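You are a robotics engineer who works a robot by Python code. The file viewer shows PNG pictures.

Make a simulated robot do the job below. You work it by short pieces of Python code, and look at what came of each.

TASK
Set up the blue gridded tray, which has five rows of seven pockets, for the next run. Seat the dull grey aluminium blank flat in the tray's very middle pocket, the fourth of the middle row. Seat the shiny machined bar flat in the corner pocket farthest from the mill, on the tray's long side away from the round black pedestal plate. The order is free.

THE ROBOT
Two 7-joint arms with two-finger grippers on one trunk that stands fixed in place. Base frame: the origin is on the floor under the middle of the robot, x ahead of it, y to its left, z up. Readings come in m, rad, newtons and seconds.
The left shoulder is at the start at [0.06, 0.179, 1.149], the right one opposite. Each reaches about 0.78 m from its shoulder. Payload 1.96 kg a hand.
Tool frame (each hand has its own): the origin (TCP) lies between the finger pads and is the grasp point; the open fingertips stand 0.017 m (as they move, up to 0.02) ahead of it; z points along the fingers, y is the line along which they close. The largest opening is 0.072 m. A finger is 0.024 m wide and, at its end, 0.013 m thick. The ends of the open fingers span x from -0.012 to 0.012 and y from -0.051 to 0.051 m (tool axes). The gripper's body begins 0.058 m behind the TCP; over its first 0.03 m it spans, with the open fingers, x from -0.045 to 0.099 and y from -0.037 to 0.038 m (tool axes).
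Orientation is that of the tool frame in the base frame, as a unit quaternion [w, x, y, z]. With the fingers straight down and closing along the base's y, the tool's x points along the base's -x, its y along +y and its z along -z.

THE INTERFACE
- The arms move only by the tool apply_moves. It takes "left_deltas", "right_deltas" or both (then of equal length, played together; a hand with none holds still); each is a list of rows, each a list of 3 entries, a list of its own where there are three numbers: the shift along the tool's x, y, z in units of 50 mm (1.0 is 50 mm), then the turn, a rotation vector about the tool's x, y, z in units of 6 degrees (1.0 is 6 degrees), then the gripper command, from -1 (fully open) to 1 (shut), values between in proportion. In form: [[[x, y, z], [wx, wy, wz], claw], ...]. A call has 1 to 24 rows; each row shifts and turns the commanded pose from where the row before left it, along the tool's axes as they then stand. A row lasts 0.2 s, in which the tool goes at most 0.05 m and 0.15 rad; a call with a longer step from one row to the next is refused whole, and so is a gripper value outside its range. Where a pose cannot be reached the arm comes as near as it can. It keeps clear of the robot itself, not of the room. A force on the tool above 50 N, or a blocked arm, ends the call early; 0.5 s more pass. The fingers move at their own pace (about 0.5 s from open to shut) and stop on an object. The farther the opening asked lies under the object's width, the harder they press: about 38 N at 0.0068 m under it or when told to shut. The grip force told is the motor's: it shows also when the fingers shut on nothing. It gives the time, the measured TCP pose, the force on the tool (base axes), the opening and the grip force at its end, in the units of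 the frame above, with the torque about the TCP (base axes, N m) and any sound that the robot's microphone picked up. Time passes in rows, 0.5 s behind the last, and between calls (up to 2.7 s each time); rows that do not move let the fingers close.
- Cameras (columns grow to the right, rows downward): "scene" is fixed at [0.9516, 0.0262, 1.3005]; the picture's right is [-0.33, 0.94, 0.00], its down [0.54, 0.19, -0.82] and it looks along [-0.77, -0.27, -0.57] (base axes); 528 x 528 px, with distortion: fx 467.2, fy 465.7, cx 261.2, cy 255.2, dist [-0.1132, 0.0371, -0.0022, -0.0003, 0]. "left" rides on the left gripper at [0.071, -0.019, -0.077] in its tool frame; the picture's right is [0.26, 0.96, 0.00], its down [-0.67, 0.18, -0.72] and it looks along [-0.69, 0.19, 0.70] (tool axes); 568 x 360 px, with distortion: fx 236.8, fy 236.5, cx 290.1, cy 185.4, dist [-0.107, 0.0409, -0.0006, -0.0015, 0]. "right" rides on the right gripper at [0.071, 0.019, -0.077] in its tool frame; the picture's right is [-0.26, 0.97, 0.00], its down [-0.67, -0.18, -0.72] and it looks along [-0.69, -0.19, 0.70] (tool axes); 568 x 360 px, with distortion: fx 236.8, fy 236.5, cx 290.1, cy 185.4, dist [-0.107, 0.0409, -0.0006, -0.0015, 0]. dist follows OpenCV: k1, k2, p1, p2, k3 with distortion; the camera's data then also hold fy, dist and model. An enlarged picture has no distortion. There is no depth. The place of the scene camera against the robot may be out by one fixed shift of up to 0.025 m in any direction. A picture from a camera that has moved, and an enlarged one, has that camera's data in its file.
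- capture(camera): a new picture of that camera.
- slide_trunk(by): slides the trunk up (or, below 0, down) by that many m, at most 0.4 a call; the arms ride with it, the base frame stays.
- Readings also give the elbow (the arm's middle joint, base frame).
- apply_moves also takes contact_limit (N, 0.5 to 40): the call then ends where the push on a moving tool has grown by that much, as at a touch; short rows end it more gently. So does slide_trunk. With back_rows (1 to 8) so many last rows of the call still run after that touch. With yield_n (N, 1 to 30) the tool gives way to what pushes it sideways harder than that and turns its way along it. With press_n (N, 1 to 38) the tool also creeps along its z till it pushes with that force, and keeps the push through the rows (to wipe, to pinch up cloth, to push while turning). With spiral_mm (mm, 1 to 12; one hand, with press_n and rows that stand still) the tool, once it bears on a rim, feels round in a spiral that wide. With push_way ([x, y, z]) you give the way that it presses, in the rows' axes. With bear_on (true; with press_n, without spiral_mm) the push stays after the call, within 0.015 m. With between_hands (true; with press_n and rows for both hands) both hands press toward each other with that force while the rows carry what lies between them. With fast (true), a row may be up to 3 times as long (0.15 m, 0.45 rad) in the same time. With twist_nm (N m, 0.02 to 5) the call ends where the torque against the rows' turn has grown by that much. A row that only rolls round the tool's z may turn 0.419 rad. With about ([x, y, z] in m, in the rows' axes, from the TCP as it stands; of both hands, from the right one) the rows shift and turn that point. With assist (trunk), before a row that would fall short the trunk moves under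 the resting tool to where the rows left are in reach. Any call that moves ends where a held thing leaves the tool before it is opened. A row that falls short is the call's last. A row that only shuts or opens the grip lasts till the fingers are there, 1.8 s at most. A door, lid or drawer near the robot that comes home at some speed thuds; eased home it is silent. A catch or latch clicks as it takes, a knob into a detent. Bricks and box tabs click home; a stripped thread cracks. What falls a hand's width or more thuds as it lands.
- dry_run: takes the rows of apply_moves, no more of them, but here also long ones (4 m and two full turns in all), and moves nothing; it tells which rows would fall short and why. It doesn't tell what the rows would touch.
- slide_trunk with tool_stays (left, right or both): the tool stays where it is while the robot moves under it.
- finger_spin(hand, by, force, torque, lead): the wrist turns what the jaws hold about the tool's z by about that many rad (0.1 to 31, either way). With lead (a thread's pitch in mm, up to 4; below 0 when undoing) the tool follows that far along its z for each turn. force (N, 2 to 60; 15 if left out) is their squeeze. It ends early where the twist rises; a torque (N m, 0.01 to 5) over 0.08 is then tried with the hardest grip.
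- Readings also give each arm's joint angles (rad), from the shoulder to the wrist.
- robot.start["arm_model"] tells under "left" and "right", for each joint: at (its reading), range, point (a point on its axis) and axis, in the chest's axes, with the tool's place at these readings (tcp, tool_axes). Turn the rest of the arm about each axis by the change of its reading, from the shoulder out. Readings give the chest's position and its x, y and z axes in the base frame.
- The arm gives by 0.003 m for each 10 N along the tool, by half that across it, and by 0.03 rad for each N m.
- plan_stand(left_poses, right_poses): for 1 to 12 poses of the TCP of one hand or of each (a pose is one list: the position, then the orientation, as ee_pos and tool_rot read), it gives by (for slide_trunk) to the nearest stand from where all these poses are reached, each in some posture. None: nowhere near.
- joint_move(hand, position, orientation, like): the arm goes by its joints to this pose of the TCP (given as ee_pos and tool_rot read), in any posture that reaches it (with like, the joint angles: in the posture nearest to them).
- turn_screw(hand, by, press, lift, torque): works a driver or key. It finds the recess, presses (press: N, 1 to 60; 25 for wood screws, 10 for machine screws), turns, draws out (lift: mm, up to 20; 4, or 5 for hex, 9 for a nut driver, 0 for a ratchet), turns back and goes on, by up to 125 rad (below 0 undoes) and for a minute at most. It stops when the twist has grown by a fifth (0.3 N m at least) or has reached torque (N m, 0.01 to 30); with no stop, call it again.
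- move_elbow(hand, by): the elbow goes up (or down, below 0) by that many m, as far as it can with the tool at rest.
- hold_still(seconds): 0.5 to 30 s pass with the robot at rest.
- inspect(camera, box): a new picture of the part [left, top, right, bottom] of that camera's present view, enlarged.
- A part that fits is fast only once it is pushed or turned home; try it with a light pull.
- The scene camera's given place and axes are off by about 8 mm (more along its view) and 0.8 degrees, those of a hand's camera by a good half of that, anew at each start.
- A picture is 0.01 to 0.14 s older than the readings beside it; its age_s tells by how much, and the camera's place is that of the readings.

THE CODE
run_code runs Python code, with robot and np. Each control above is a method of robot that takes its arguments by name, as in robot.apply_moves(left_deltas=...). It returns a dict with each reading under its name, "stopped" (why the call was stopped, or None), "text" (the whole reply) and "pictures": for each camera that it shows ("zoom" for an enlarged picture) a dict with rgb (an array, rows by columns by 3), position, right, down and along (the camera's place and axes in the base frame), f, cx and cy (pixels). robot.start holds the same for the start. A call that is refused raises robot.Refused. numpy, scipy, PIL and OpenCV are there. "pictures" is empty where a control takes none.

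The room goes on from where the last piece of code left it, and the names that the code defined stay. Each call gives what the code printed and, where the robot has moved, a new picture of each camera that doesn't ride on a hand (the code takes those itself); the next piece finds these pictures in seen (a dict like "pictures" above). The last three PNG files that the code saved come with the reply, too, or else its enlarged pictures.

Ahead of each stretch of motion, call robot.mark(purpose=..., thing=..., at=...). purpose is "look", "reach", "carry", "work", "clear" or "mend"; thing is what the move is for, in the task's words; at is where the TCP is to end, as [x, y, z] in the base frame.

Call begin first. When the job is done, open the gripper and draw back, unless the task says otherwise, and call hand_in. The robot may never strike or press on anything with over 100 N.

Request:
begin()

```text
The code runs in /workdir/runs/start0.
time: 0.0
left_ee_pos: [0.3337, -0.0561, 1.0653]
left_tool_rot: [0.0, -0.001, 1.0, 0.0]
left_contact_force: [-1.2, 0.2, 0.2]
left_moment: [-0.01, -0.06, 0.01]
left_opening: 0.072
left_finger_force: 0.1
left_joint angles: [-0.63, 0.194, 0.082, 1.995, -0.017, 0.955, 0.719]
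left_elbow: [0.1264, 0.1261, 1.4096]
right_ee_pos: [0.1705, -0.5101, 1.0003]
right_tool_rot: [0.0, 0.0, 1.0, 0.001]
right_contact_force: [-0.2, -0.5, 0.9]
right_moment: [-0.01, 0.01, -0.01]
right_opening: 0.072
right_finger_force: 0.1
right_joint angles: [1.237, 0.291, -0.014, 2.112, 0.005, 0.738, -1.253]
right_elbow: [0.0939, -0.2837, 1.4003]
trunk travel left (down, up): [-0.694, 0.296]
chest position: [0.0018, -0.0021, 1.1488]
chest axes: [[1.0, 0.0002, -0.0007], [-0.0002, 1.0, 0.0015], [0.0007, -0.0015, 1.0]]
at 0 s; pictures: scene
```

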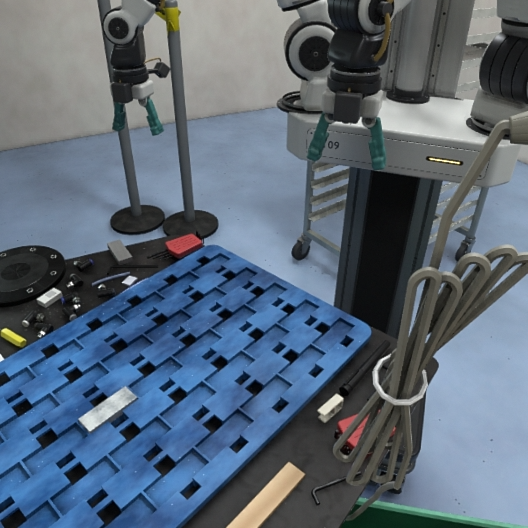

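```python
from PIL import Image
import cv2, json
print(robot.start.keys())
s=robot.start['pictures']['scene']
print({k:v for k,v in s.items() if k!='rgb'})
print(robot.start['arm_model'])
Image.fromarray(s['rgb']).resize((1584,1584),Image.LANCZOS).save('scene.png')
for c in ['left','right']:
    r=robot.capture(camera=c)
    p=r['pictures'][c]
    print({k:v for k,v in p.items() if k!='rgb'})
    Image.fromarray(p['rgb']).resize((1136,720),Image.LANCZOS).save(c+'.png')
```

```text
dict_keys(['stopped', 'text', 'time', 'left_ee_pos', 'left_tool_rot', 'left_contact_force', 'left_moment', 'left_opening', 'left_finger_force', 'left_joint angles', 'left_elbow', 'right_ee_pos', 'right_tool_rot', 'right_contact_force', 'right_moment', 'right_opening', 'right_finger_force', 'right_joint angles', 'right_elbow', 'trunk travel left (down, up)', 'chest position', 'chest axes', 'pictures', 'arm_model'])
{'position': array([0.9516, 0.0262, 1.3005]), 'right': array([-0.331 ,  0.9436,  0.    ]), 'down': array([ 0.5426,  0.1903, -0.8182]), 'along': array([-0.7721, -0.2708, -0.575 ]), 'f': 467.2, 'cx': 261.2, 'cy': 255.2, 'fy': 465.7, 'dist': array([-0.1132,  0.0371, -0.0022, -0.0003,  0.    ]), 'model': 'radial', 'age_s': 0.127}
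{'left': {'at': [-0.62954, 0.19286, 0.08168, 1.99474, -0.01693, 0.95417, 0.7196], 'range': [[-2.25147, 2.25147], [-0.31416, 2.70526], [-2.56563, 2.56563], [0.03491, 2.56563], [-2.86234, 2.86234], [-2.00713, 0.95993], [-3.00197, 3.00197]], 'point': [[0.0593, 0.1801, -0.0998], [0.0592, 0.1802, 0.0002], [0.0717, 0.1712, 0.0797], [0.1266, 0.128, 0.2586], [0.2034, 0.0613, 0.2291], [0.3341, -0.0535, 0.1063], [0.3341, -0.0538, 0.0363]], 'axis': [[-0.0007, 0.0015, 1.0], [0.5888, 0.8083, -0.0008], [-0.1543, 0.1114, -0.9817], [0.6515, 0.7585, -0.0163], [-0.6136, 0.5394, 0.5767], [0.659, 0.7522, -0.0025], [0.0002, 0.0031, 1.0]], 'slides': [False, False, False, False, False, False, False], 'tcp': [0.334, -0.0541, -0.0817], 'tool_axes': [[-1.0, -0.0002, 0.0002], [-0.0002, 1.0, -0.0031], [-0.0002, -0.0031, -1.0]]}, 'right': {'at': [1.23726, 0.29077, -0.01326, 2.11167, 0.00541, 0.73862, -1.25384], 'range': [[-2.25147, 2.25147], [-0.31416, 2.70526], [-2.56563, 2.56563], [0.03491, 2.56563], [-2.86234, 2.86234], [-2.00713, 0.95993], [-3.00197, 3.00197]], 'point': [[0.0593, -0.177, -0.0993], [0.0592, -0.1769, 0.0007], [0.0668, -0.1987, 0.0783], [0.0948, -0.281, 0.2496], [0.124, -0.3695, 0.199], [0.1688, -0.506, 0.0418], [0.1688, -0.5061, -0.0282]], 'axis': [[0.0007, -0.0015, -1.0], [0.9449, 0.3274, 0.0001], [0.0932, -0.2695, 0.9585], [0.949, 0.3153, -0.0036], [0.2102, -0.6412, -0.738], [0.9502, 0.3116, 0.0], [0.0006, -0.002, -1.0]], 'slides': [False, False, False, False, False, False, False], 'tcp': [0.1689, -0.5063, -0.1462], 'tool_axes': [[-1.0, 0.0001, -0.0006], [0.0001, 1.0, -0.002], [0.0006, -0.002, -1.0]]}}
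{'position': array([ 0.2646, -0.0757,  1.1428]), 'right': array([-0.2616,  0.9652,  0.0015]), 'down': array([0.6758, 0.1821, 0.7143]), 'along': array([ 0.6891,  0.1879, -0.6999]), 'f': 236.8, 'cx': 290.1, 'cy': 185.4, 'fy': 236.5, 'dist': array([-0.107 ,  0.0409, -0.0006, -0.0015,  0.    ]), 'model': 'radial', 'age_s': 0.045}
{'position': array([ 0.0994, -0.4901,  1.0772]), 'right': array([2.622e-01, 9.650e-01, 9.000e-04]), 'down': array([ 0.675 , -0.184 ,  0.7145]), 'along': array([ 0.6897, -0.1868, -0.6997]), 'f': 236.8, 'cx': 290.1, 'cy': 185.4, 'fy': 236.5, 'dist': array([-0.107 ,  0.0409, -0.0006, -0.0015,  0.    ]), 'model': 'radial', 'age_s': 0.026}
at 0 s; pictures: scene.png, left.png, right.png
```

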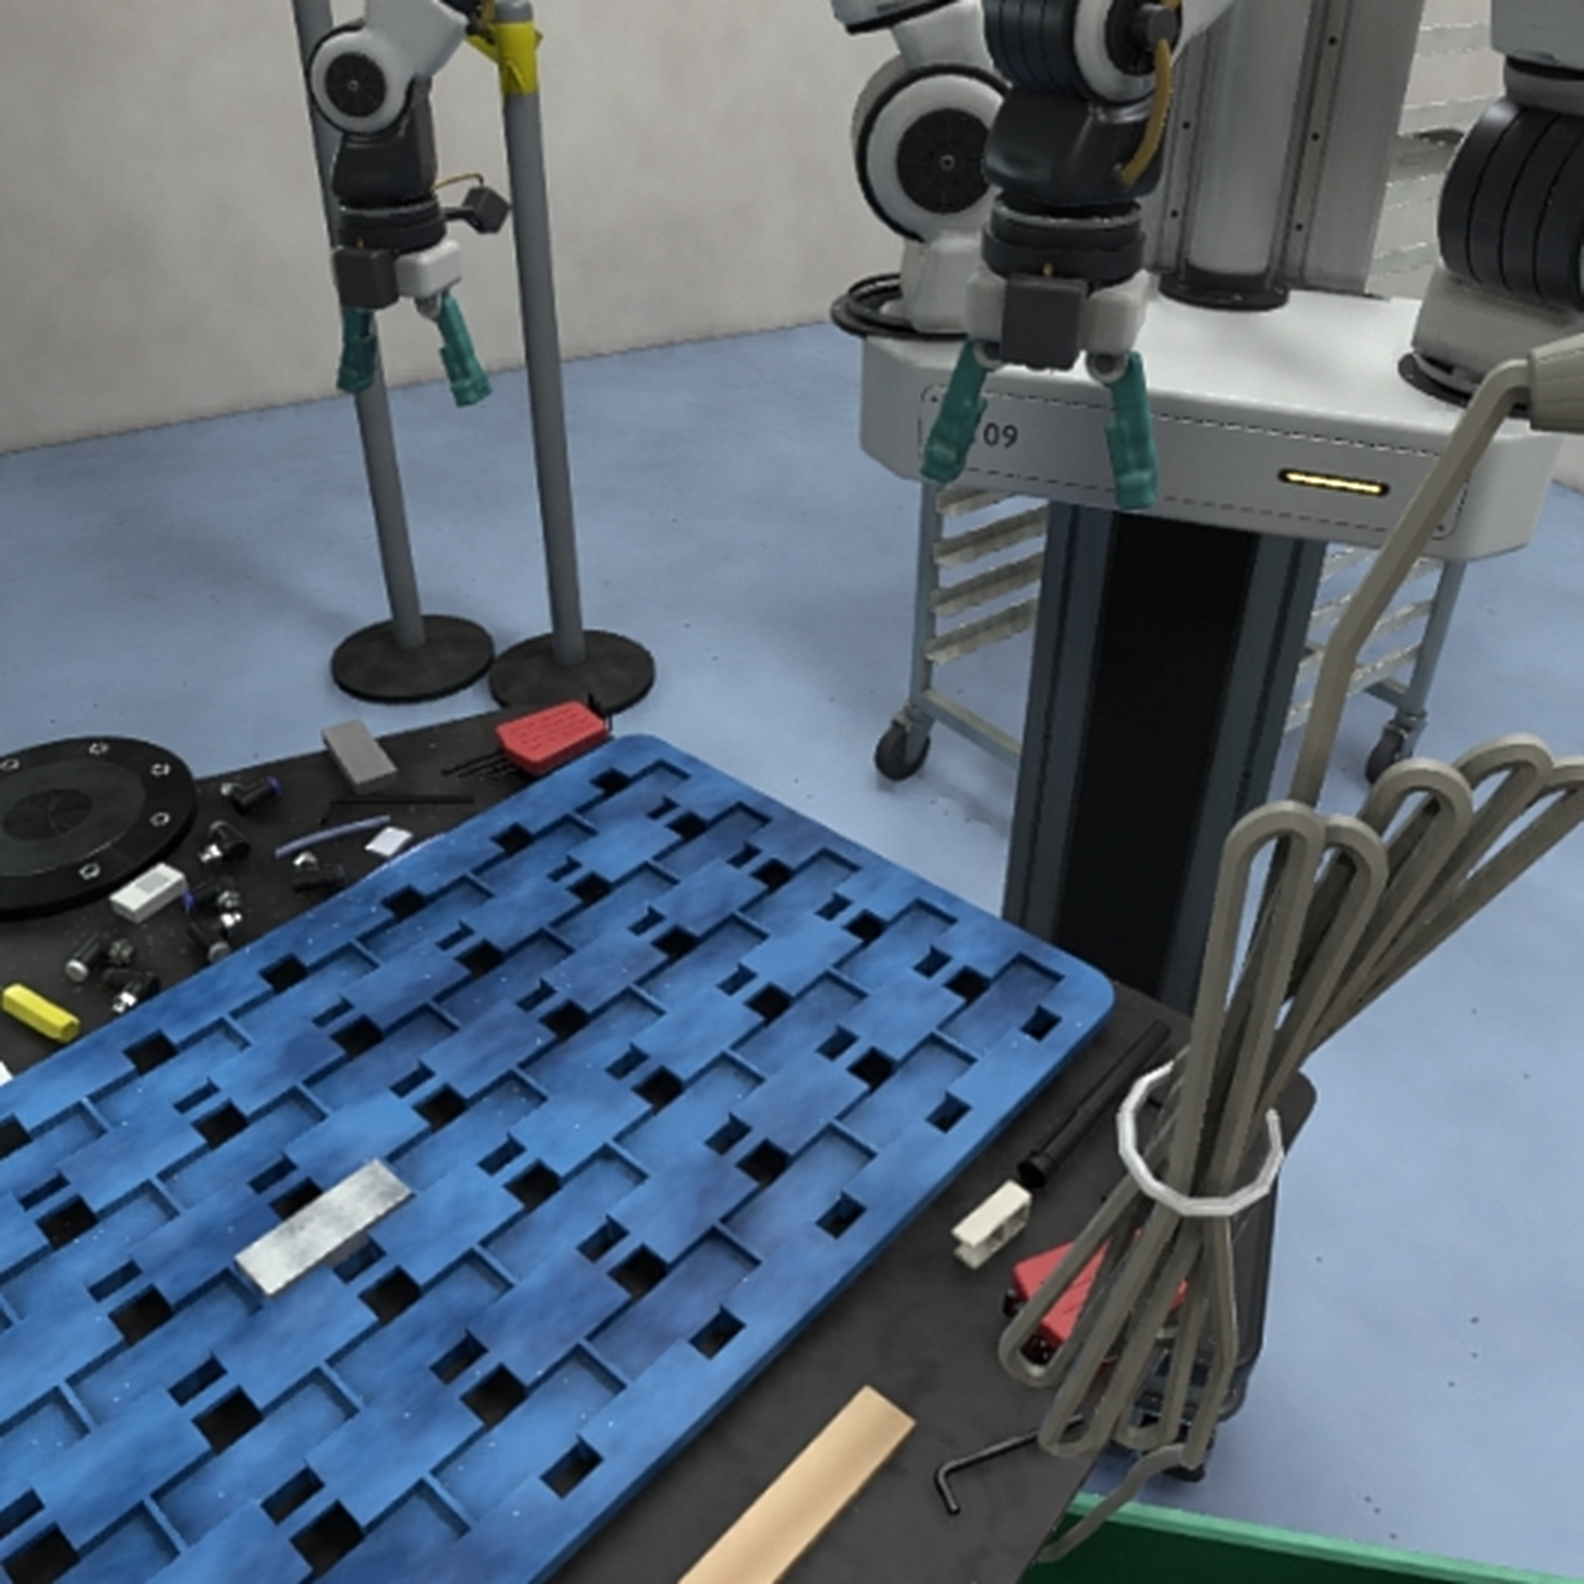

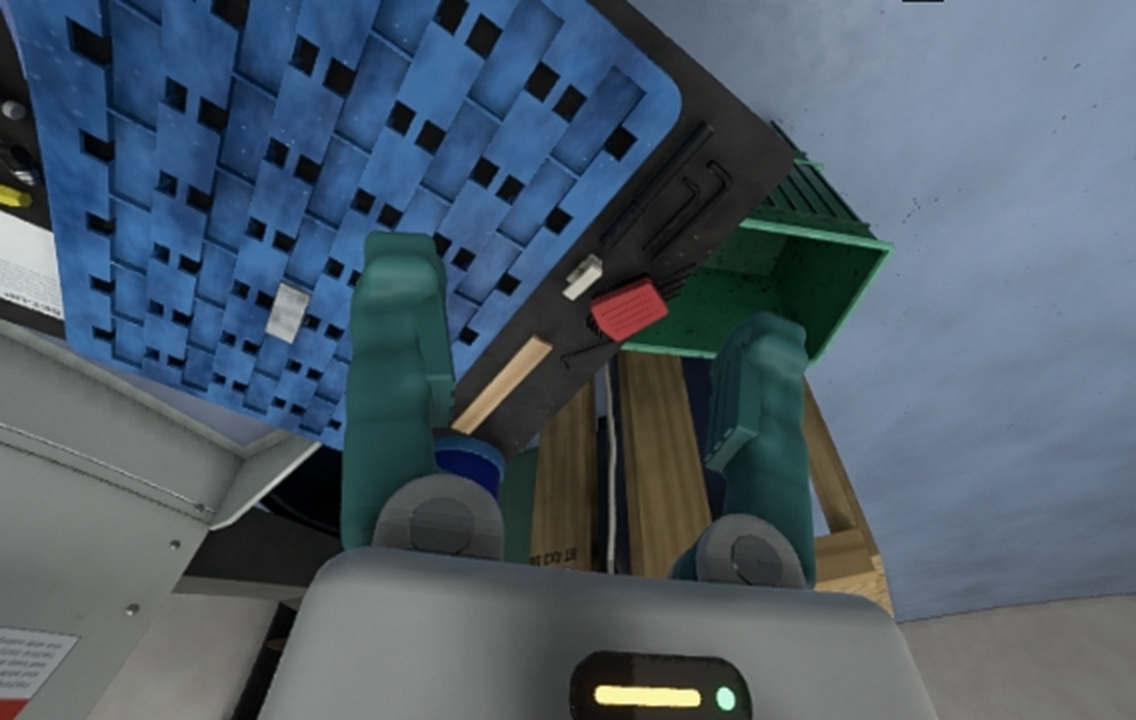

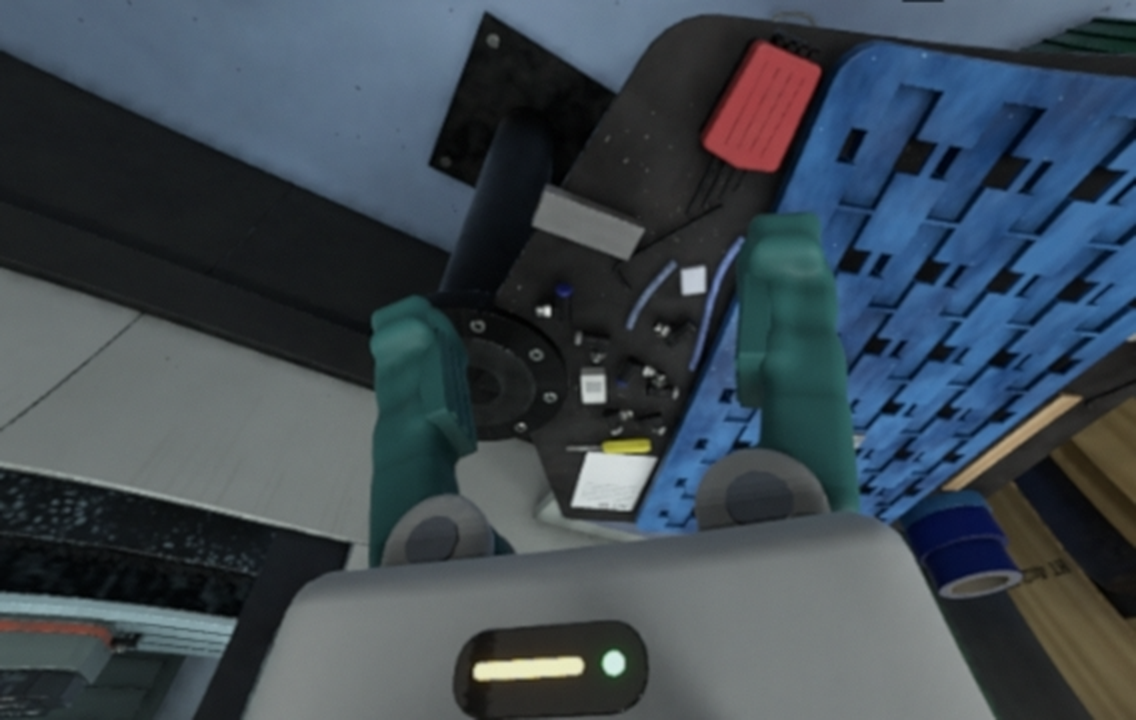

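```python
import pickle
P={}
P['scene0']=robot.start['pictures']['scene']
P['left0']=robot.capture(camera='left')['pictures']['left']
P['right0']=robot.capture(camera='right')['pictures']['right']
def zoom(cam,box,name):
    r=robot.inspect(camera=cam,box=box)
    z=r['pictures']['zoom']
    P[name]=z
    Image.fromarray(z['rgb']).save(name+'.png')
    print(name,z['rgb'].shape,{k:v for k,v in z.items() if k!='rgb'})
    return z
zoom('scene',[50,350,170,470],'zbar')
zoom('scene',[80,210,170,300],'zblank')
zoom('scene',[270,280,390,400],'zcorner')
```

```text
zbar (528, 528, 3) {'position': array([0.9516, 0.0262, 1.3005]), 'right': array([-0.331 ,  0.9436,  0.    ]), 'down': array([ 0.5426,  0.1903, -0.8182]), 'along': array([-0.7721, -0.2708, -0.575 ]), 'f': 1893.6, 'cx': 899.0, 'cy': -389.7, 'age_s': 0.127}
zblank (528, 528, 3) {'position': array([0.9516, 0.0262, 1.3005]), 'right': array([-0.331 ,  0.9436,  0.    ]), 'down': array([ 0.5426,  0.1903, -0.8182]), 'along': array([-0.7721, -0.2708, -0.575 ]), 'f': 2654.4, 'cx': 1048.2, 'cy': 263.9, 'age_s': 0.127}
zcorner (528, 528, 3) {'position': array([0.9516, 0.0262, 1.3005]), 'right': array([-0.331 ,  0.9436,  0.    ]), 'down': array([ 0.5426,  0.1903, -0.8182]), 'along': array([-0.7721, -0.2708, -0.575 ]), 'f': 1995.2, 'cx': -35.8, 'cy': -106.4, 'age_s': 0.127}
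at 0 s; pictures: zbar.png, zblank.png, zcorner.png
```

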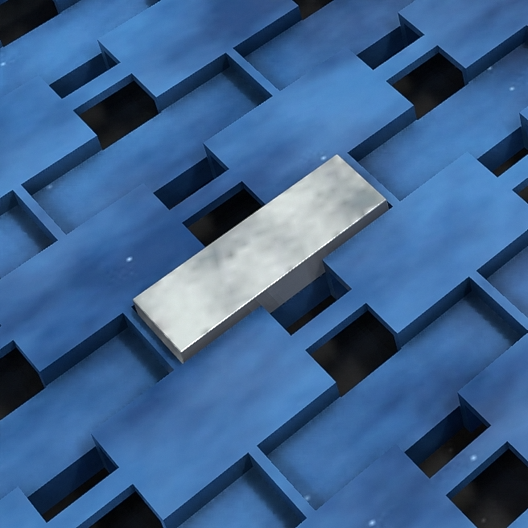

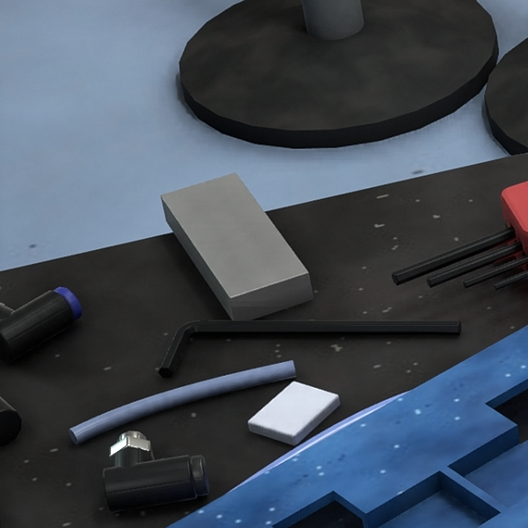

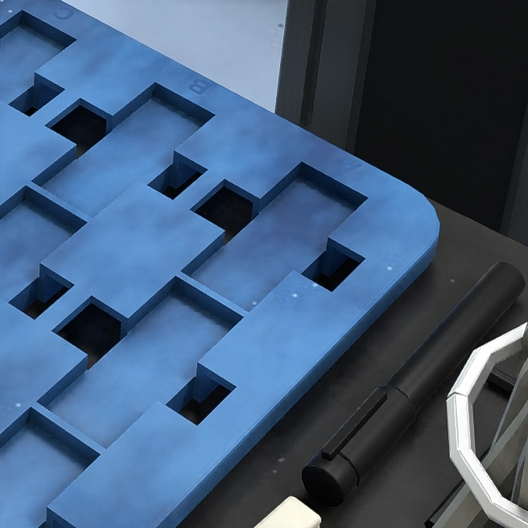

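```python
zoom('left',[110,115,190,195],'zlbar')
zoom('left',[260,0,360,100],'zlcorner')
zoom('right',[255,70,345,160],'zrblank')
```

```text
zlbar (357, 568, 3) {'position': array([ 0.2646, -0.0757,  1.1428]), 'right': array([-0.2616,  0.9652,  0.0015]), 'down': array([0.6758, 0.1821, 0.7143]), 'along': array([ 0.6891,  0.1879, -0.6999]), 'f': 999.6, 'cx': 899.9, 'cy': 314.1, 'age_s': 0.045}
zlcorner (357, 568, 3) {'position': array([ 0.2646, -0.0757,  1.1428]), 'right': array([-0.2616,  0.9652,  0.0015]), 'down': array([0.6758, 0.1821, 0.7143]), 'along': array([ 0.6891,  0.1879, -0.6999]), 'f': 766.4, 'cx': 214.3, 'cy': 637.9, 'age_s': 0.045}
zrblank (357, 568, 3) {'position': array([ 0.0994, -0.4901,  1.0772]), 'right': array([2.622e-01, 9.650e-01, 9.000e-04]), 'down': array([ 0.675 , -0.184 ,  0.7145]), 'along': array([ 0.6897, -0.1868, -0.6997]), 'f': 905.2, 'cx': 244.2, 'cy': 454.7, 'age_s': 0.026}
at 0 s; pictures: zlbar.png, zlcorner.png, zrblank.png
```

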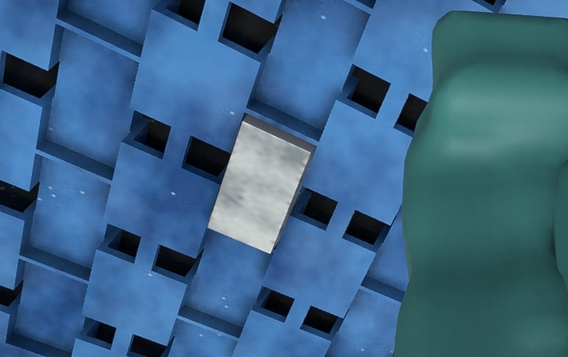

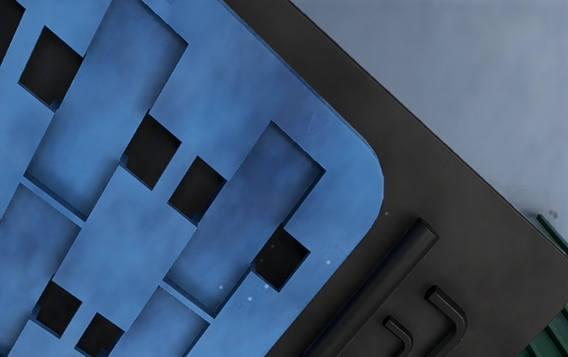

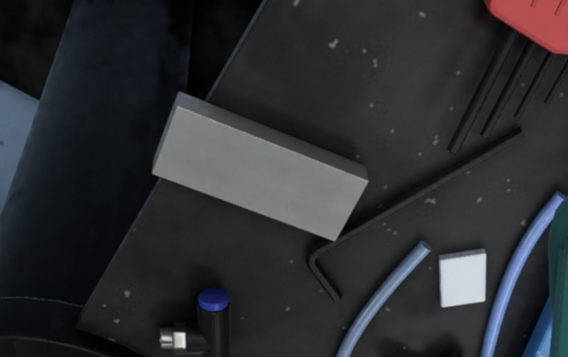

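```python
def Kof(p):
    return np.array([[p['f'],0,p['cx']],[0,p.get('fy',p['f']),p['cy']],[0,0,1.]])
def Rof(p):
    R=np.array([p['right'],p['down'],p['along']]).T
    u,s,vt=np.linalg.svd(R); return u@vt
def ray(p,uv):
    uv=np.array(uv,float).reshape(-1,1,2)
    d=np.array(p.get('dist',np.zeros(5)),float)
    n=cv2.undistortPointsIter(uv,Kof(p),d,None,None,(3,100,1e-10)).reshape(-1,2)
    v=np.c_[n,np.ones(len(n))]@Rof(p).T
    return v/np.linalg.norm(v,axis=1)[:,None]
def onz(p,uv,z):
    v=ray(p,uv); o=np.array(p['position'])
    return o+v*((z-o[2])/v[:,2])[:,None]
def proj(p,X):
    X=np.array(X,float).reshape(-1,3)
    c=(X-p['position'])@Rof(p)
    uv,_=cv2.projectPoints(c,np.zeros(3),np.zeros(3),Kof(p),np.array(p.get('dist',np.zeros(5)),float))
    return uv.reshape(-1,2)
def tri(obs):
    A=np.zeros((3,3));b=np.zeros(3);L=[]
    for p,uv in obs:
        v=ray(p,uv)[0];o=np.array(p['position']);M=np.eye(3)-np.outer(v,v);A+=M;b+=M@o;L.append((M,o))
    X=np.linalg.solve(A,b)
    return X,[np.linalg.norm(M@(X-o)) for M,o in L]
np.set_printoptions(precision=4,suppress=True,linewidth=160)
print('bar')
for a,b in [((337,154),(243,121)),((389,203),(311,152)),((181,352),(271,253)),((133,301),(208,226))]:
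    print(tri([(P['zbar'],a),(P['zlbar'],b)]))
print('corner')
for a,b in [((302,161),(272,120)),((368,198),(326,171)),((250,311),(215,318)),((182,272),(162,280))]:
    print(tri([(P['zcorner'],a),(P['zlcorner'],b)]))
print('blank')
for a,b in [((236,173),(177,106)),((309,272),(368,180)),((229,297),(336,241)),((161,195),(153,173))]:
    print(tri([(P['zblank'],a),(P['zrblank'],b)]))
```

```text
bar
(array([ 0.6041, -0.303 ,  0.7552]), [np.float64(0.0041686095763651225), np.float64(0.00416860957636505)])
(array([ 0.6154, -0.2752,  0.7543]), [np.float64(0.0038786468931559094), np.float64(0.003878646893155808)])
(array([ 0.689 , -0.3047,  0.7565]), [np.float64(0.004863506968743483), np.float64(0.004863506968743606)])
(array([ 0.6781, -0.3324,  0.7556]), [np.float64(0.004322662305871794), np.float64(0.004322662305871691)])
corner
(array([ 0.3373, -0.0364,  0.7454]), [np.float64(0.006973563599843893), np.float64(0.006973563599843892)])
(array([ 0.3495, -0.007 ,  0.7458]), [np.float64(0.007407063173689705), np.float64(0.007407063173689732)])
(array([ 0.4269, -0.038 ,  0.7475]), [np.float64(0.007011465958460002), np.float64(0.007011465958459988)])
(array([ 0.4157, -0.0676,  0.7466]), [np.float64(0.006169450335082671), np.float64(0.006169450335082686)])
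blank
(array([ 0.2424, -0.5557,  0.7378]), [np.float64(0.0003696234699495181), np.float64(0.0003696234699494645)])
(array([ 0.2922, -0.4907,  0.7392]), [np.float64(0.0011357880373442225), np.float64(0.0011357880373440822)])
(array([ 0.3164, -0.5087,  0.74  ]), [np.float64(0.001047112049647599), np.float64(0.0010471120496475224)])
(array([ 0.266 , -0.5736,  0.7385]), [np.float64(0.00018843930239308924), np.float64(0.0001884393023930819)])
at 0 s; pictures: none, as the robot has not moved
```

```python
def topview(p,z,xr,yr,res=0.001):
    xs=np.arange(xr[1],xr[0],-res); ys=np.arange(yr[1],yr[0],-res)
    Y,X=np.meshgrid(ys,xs)
    W=np.stack([X,Y,np.full_like(X,z)],-1).reshape(-1,3)
    c=(W-p['position'])@Rof(p)
    x=c[:,0]/c[:,2];y=c[:,1]/c[:,2];r2=x*x+y*y
    k1,k2,p1,p2,k3=np.array(p.get('dist',np.zeros(5)),float)
    rad=1+k1*r2+k2*r2*r2
    xd=x*rad+2*p1*x*y+p2*(r2+2*x*x); yd=y*rad+p1*(r2+2*y*y)+2*p2*x*y
    K=Kof(p);u=K[0,0]*xd+K[0,2];v=K[1,1]*yd+K[1,2]
    u[c[:,2]<0.01]=-99
    im=cv2.remap(np.ascontiguousarray(p['rgb']),u.reshape(X.shape).astype(np.float32),v.reshape(X.shape).astype(np.float32),cv2.INTER_CUBIC)
    return im
def grid(im,xr,yr,res,step=0.1):
    im=im.copy()
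    for x in np.arange(np.ceil(xr[0]/step)*step,xr[1],step):
        r=int(round((xr[1]-x)/res)); cv2.line(im,(0,r),(12,r),(255,255,0),1); cv2.putText(im,'%.2f'%x,(14,r+4),0,0.4,(255,255,0),1)
    for y in np.arange(np.ceil(yr[0]/step)*step,yr[1],step):
        c=int(round((yr[1]-y)/res)); cv2.line(im,(c,0),(c,12),(255,255,0),1); cv2.putText(im,'%.2f'%y,(c-16,24),0,0.4,(255,255,0),1)
    return im
xr=(0.1,1.15);yr=(-0.85,0.2)
for n in ['scene0','left0','right0']:
    Image.fromarray(grid(topview(P[n],0.747,xr,yr),xr,yr,0.001)).save('top_'+n+'.png')
```

```text
at 0 s; pictures: top_scene0.png, top_left0.png, top_right0.png
```

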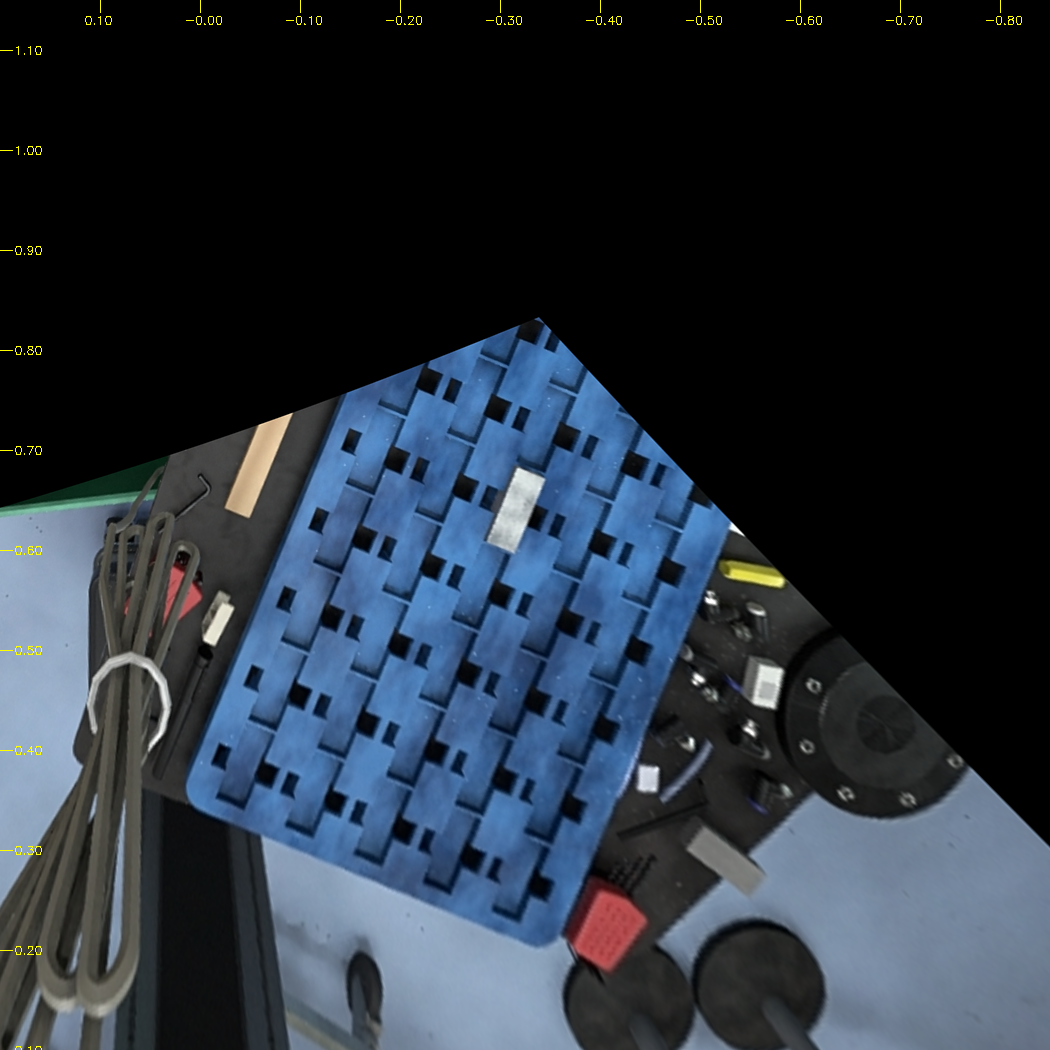

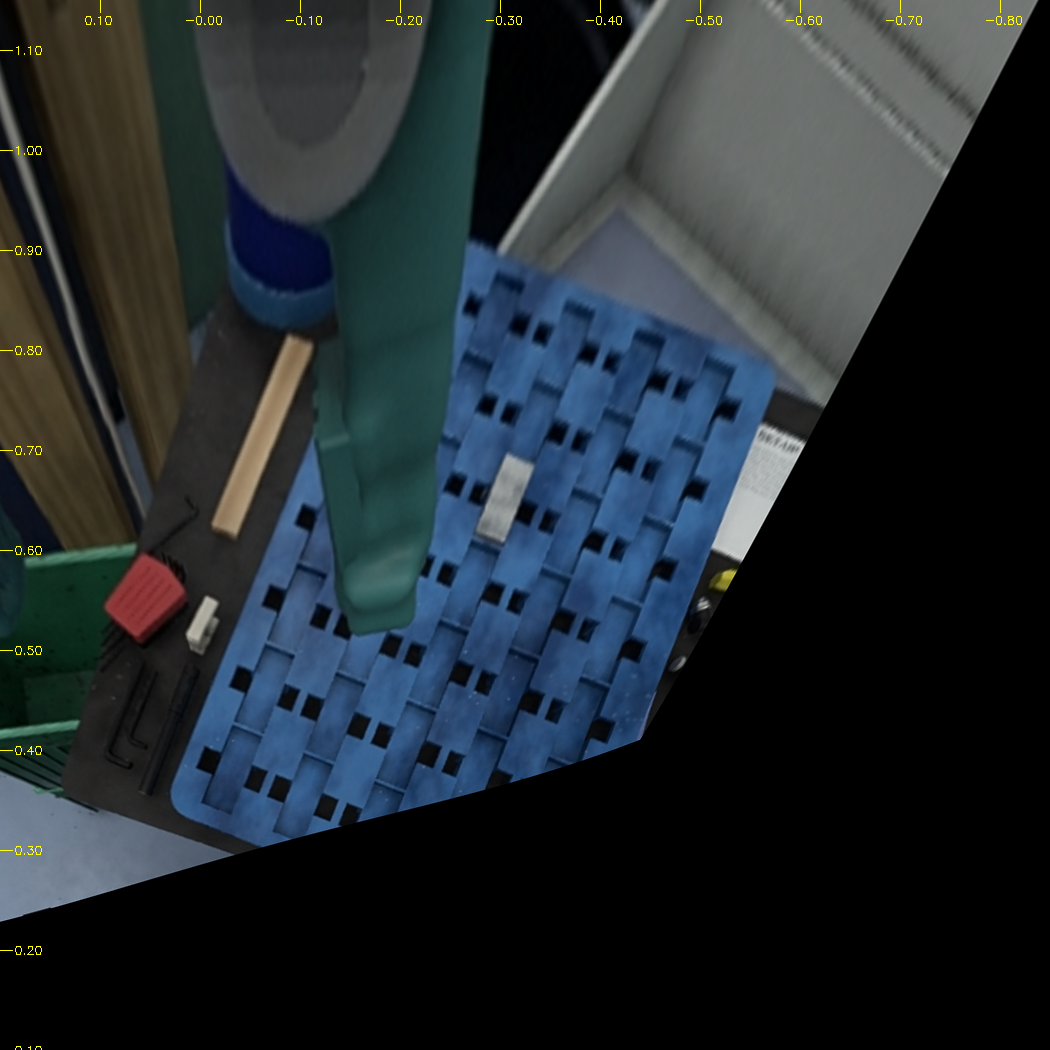

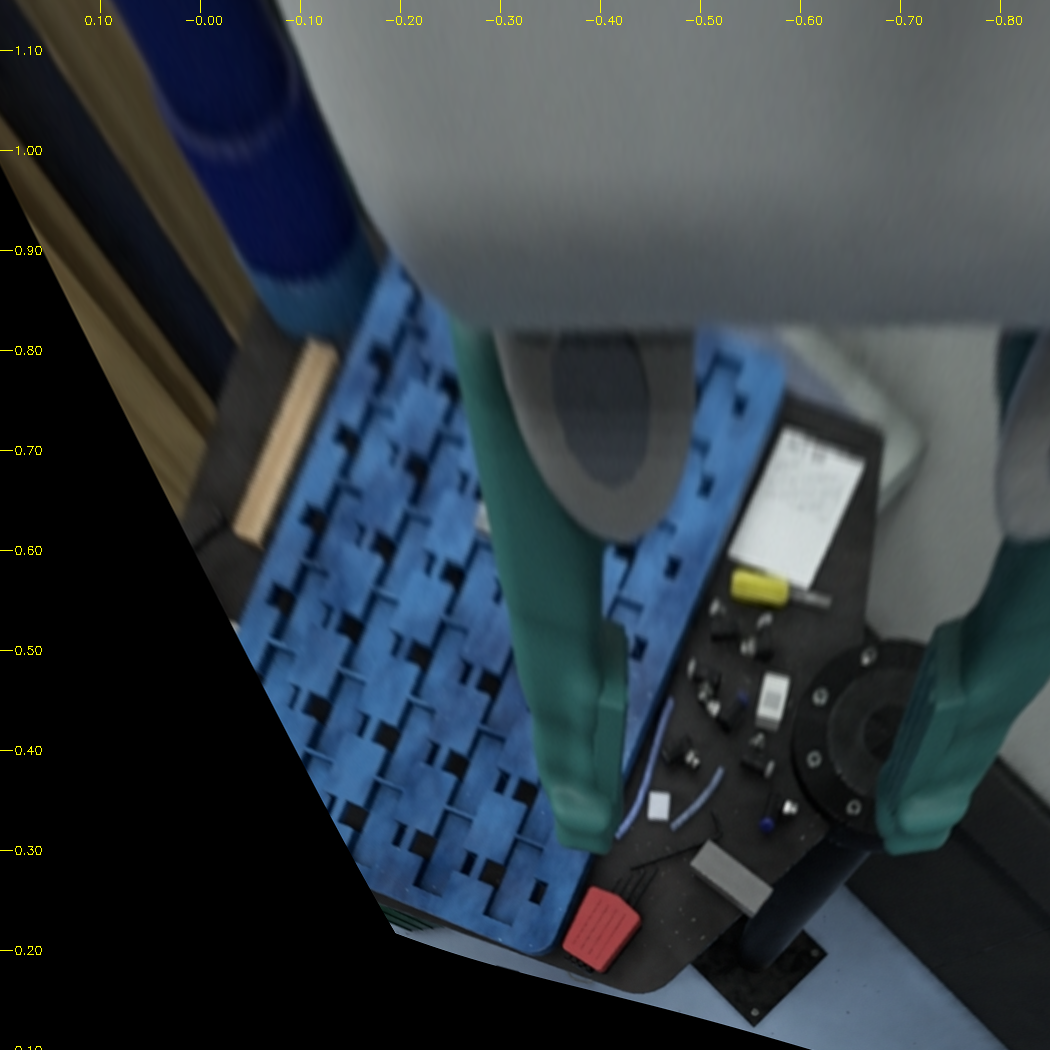

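```python
def zq(cam,box):
    return robot.inspect(camera=cam,box=[int(b) for b in box])['pictures']['zoom']
def zat(cam,p,X,half):
    u,v=proj(p,X)[0]
    W,H=(528,528) if cam=='scene' else (568,360)
    hx=half; hy=half if cam=='scene' else half*360/568
    u=np.clip(u,hx,W-hx); v=np.clip(v,hy,H-hy)
    return zq(cam,[u-hx,v-hy,u+hx,v+hy])
P['sC4']=zat('scene',P['scene0'],[0.562,-0.28,0.747],45)
P['sC5']=zat('scene',P['scene0'],[0.64,-0.315,0.75],45)
P['sA1']=zat('scene',P['scene0'],[0.382,-0.045,0.747],45)
for n in ['sC4','sC5','sA1']:
    Image.fromarray(P[n]['rgb']).resize((1056,1056),Image.BICUBIC).save(n+'.png')
    print(P[n]['f'])
```

```text
2608.5
2533.1
2672.8
at 0 s; pictures: sC4.png, sC5.png, sA1.png
```

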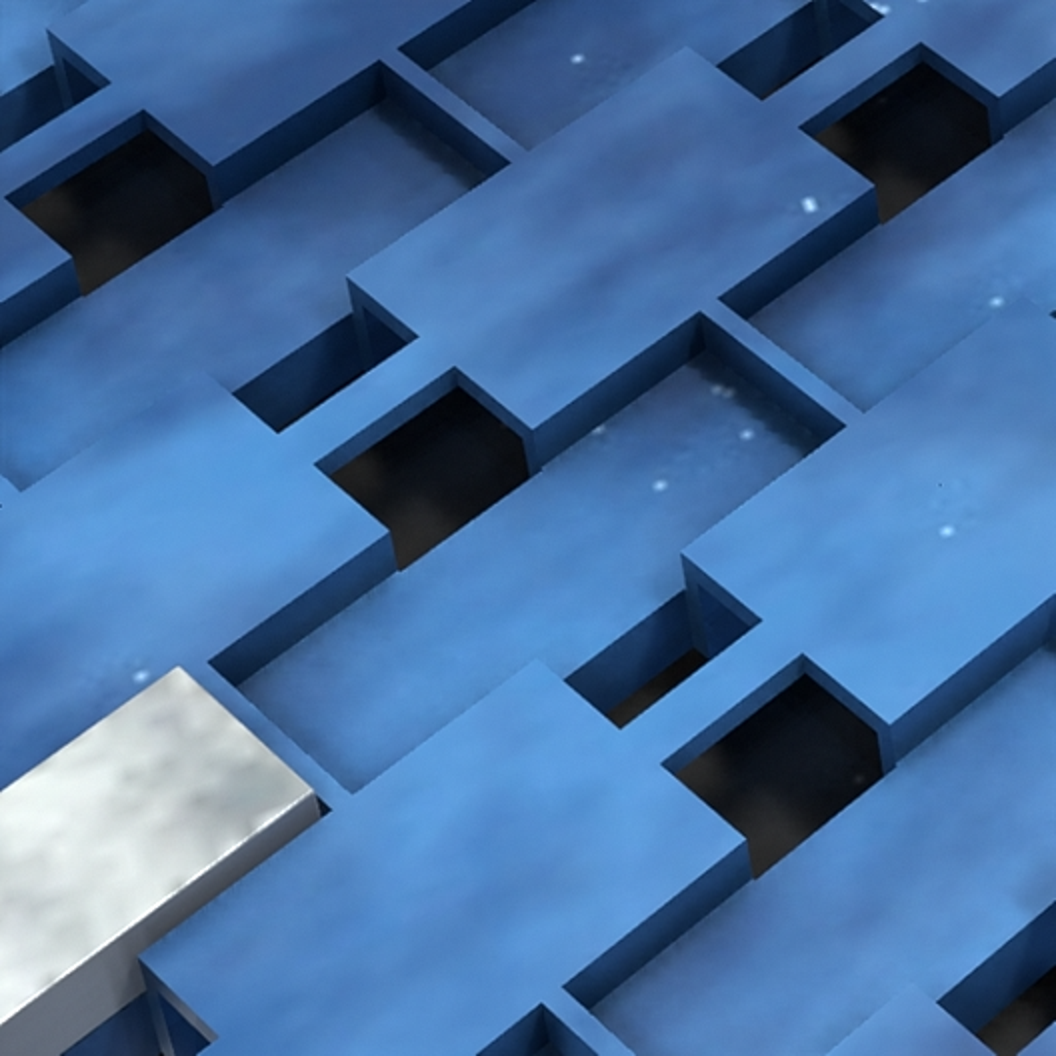

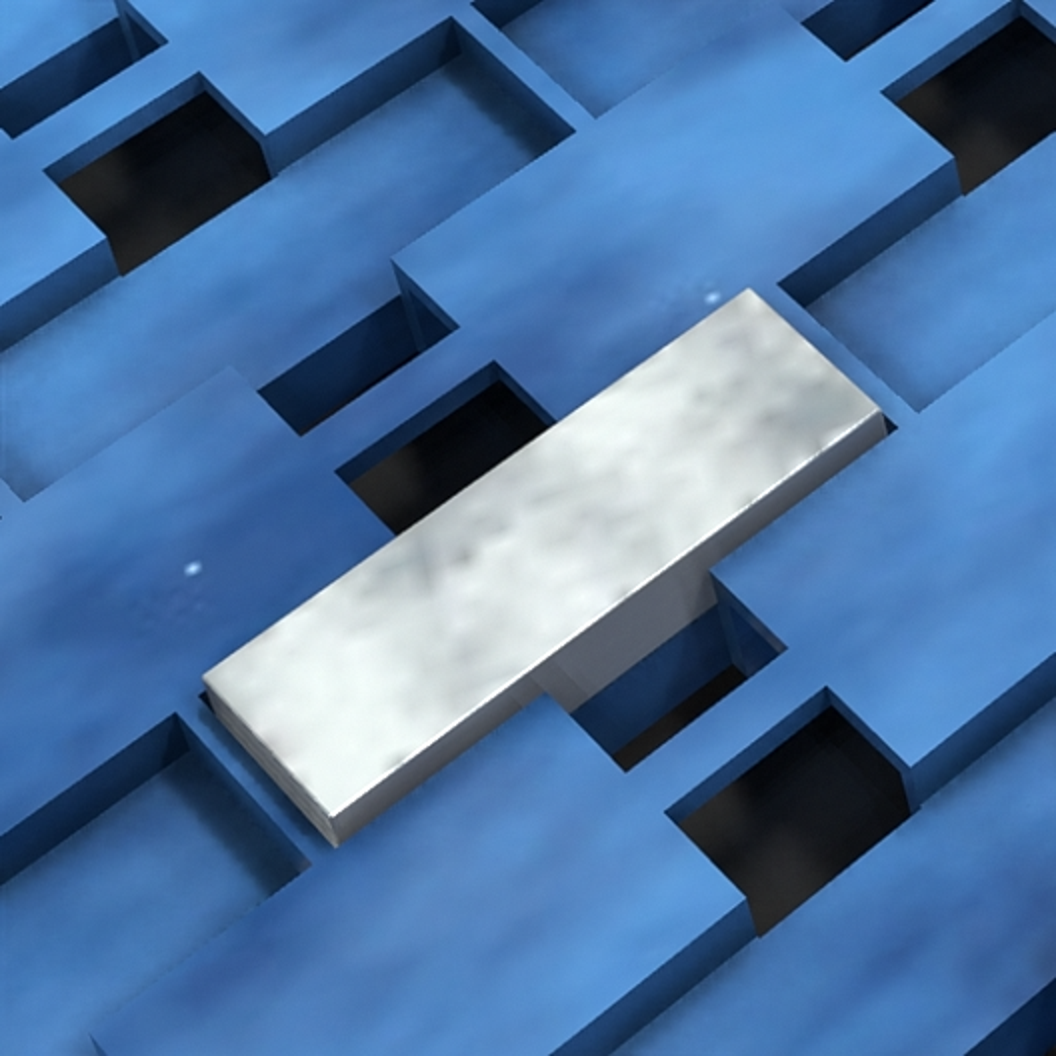

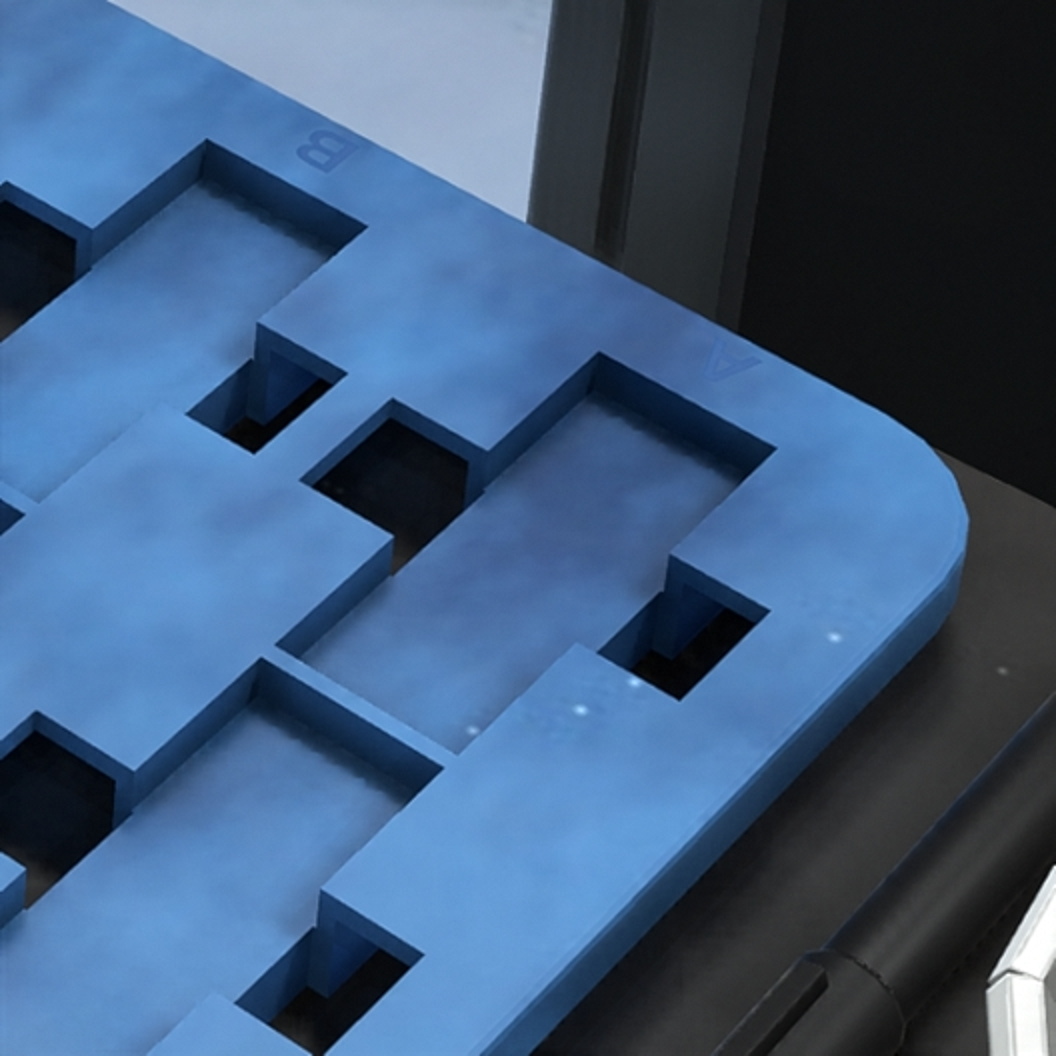

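```python
def h(uv): return (np.array(uv,float)+0.5)/2-0.5
zt=0.7465
c4=dict(nE=(701,311),nA=(847,425),fA=(355,793),fE=(207,662),hEn=(455,367),hEf=(314,464),iEn=(533,431),iEf=(388,531),iAn=(681,553),hAn=(762,620),hAf=(620,729))
Q={k:onz(P['sC4'],h(v),zt)[0] for k,v in c4.items()}
ctr=(Q['nE']+Q['nA']+Q['fA']+Q['fE'])/4
u=(Q['fA']+Q['fE']-Q['nA']-Q['nE']);u/=np.linalg.norm(u);v=np.cross([0,0,1],u)
print(ctr,np.degrees(np.arctan2(u[1],u[0])))
for k in Q: print(k,1000*np.array([(Q[k]-ctr)@u,(Q[k]-ctr)@v]))
def height(p,top,bot,ztop):
    T=onz(p,top,ztop)[0]
    zs=np.linspace(-0.03,0.03,601)
    e=[np.linalg.norm(proj(p,T+[0,0,z])[0]-bot) for z in zs]
    return zs[np.argmin(e)],min(e)
print('pocket depth',height(P['sC4'],h((388,531)),h((396,571)),zt),height(P['sC4'],h((746,838)),h((753,877)),zt))
a1=dict(nE=(599,351),nA=(777,449),fA=(459,754),fE=(275,645),hEn=(393,398),hEf=(300,481),hAn=(771,611),hAf=(680,701))
for k,vv in a1.items():
    q=onz(P['sA1'],h(vv),zt)[0]; print(k,q,1000*np.array([(q-ctr)@u,(q-ctr)@v]))
for z in [0.750,0.752,0.754]:
  print(z)
  for vv in [(750,288),(881,409),(331,819),(202,677)]:
    q=onz(P['sC5'],h(vv),z)[0]; print(q,1000*np.array([(q-ctr)@u,(q-ctr)@v]))
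print('bar h',height(P['sC5'],h((331,819)),h((338,849)),0.752))
print('blank h',height(P['zblank'],(309,272),(313,299),0.739),height(P['zblank'],(229,297),(233,323),0.739))
```

```text
[ 0.5634 -0.2798  0.7465] -22.571560748757893
nE [-40.9195 -15.6622]
nA [-41.0905  15.6622]
fA [40.741 15.806]
fE [ 41.2689 -15.806 ]
hEn [-11.471  -33.0068]
hEf [ 11.9811 -33.1643]
iEn [-11.5855 -15.6228]
iEf [ 12.2396 -16.0925]
iAn [-11.7342  16.2266]
hAn [-11.7882  33.0442]
hAf [11.8131 33.0843]
pocket depth (np.float64(-0.0081), np.float64(0.413186787908082)) (np.float64(-0.0079), np.float64(0.18788149608258387))
nE [ 0.3405 -0.0433  0.7465] [-296.6162  132.8152]
nA [ 0.3527 -0.0141  0.7465] [-296.4854  164.4187]
fA [ 0.4278 -0.0452  0.7465] [-215.2467  164.5221]
fE [ 0.416  -0.0745  0.7465] [-214.8519  133.0194]
hEn [ 0.3608 -0.0703  0.7465] [-267.404   115.6562]
hEf [ 0.3826 -0.0792  0.7465] [-243.8749  115.8577]
hAn [ 0.3861 -0.0091  0.7465] [-267.5958  181.8214]
hAf [ 0.4077 -0.0181  0.7465] [-244.1653  181.8239]
0.75
[ 0.5995 -0.311   0.75  ] [ 45.3174 -14.9507]
[ 0.6107 -0.2838  0.75  ] [45.2516 14.4274]
[ 0.685  -0.3144  0.75  ] [125.573  14.698]
[ 0.6737 -0.3419  0.75  ] [125.6986 -14.9978]
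0.752
[ 0.6008 -0.3097  0.752 ] [ 46.0286 -13.3286]
[ 0.6119 -0.2827  0.752 ] [45.9629 15.9428]
[ 0.6859 -0.3131  0.752 ] [125.9926  16.2124]
[ 0.6747 -0.3405  0.752 ] [126.1177 -13.3755]
0.754
[ 0.602  -0.3085  0.754 ] [ 46.7397 -11.7065]
[ 0.6132 -0.2815  0.754 ] [46.6743 17.4582]
[ 0.6869 -0.3119  0.754 ] [126.4121  17.7268]
[ 0.6757 -0.3392  0.754 ] [126.5368 -11.7533]
bar h (np.float64(-0.0059000000000000025), np.float64(1.8952471382705047))
blank h (np.float64(-0.0121), np.float64(1.2714391710871114)) (np.float64(-0.0115), np.float64(1.6501008799227475))
at 0 s; pictures: none, as the robot has not moved
```

```python
P['sLf']=zq('scene',[298,90,398,190])
P['sRf']=zq('scene',[92,55,182,145])
P['rf']=zq('right',[170,80,450,270])
for n in ['sLf','sRf','rf']:
    a=P[n]['rgb']
    Image.fromarray(a).resize((a.shape[1]*2,a.shape[0]*2),Image.BICUBIC).save(n+'.png')
```

```text
at 0 s; pictures: sLf.png, sRf.png, rf.png
```

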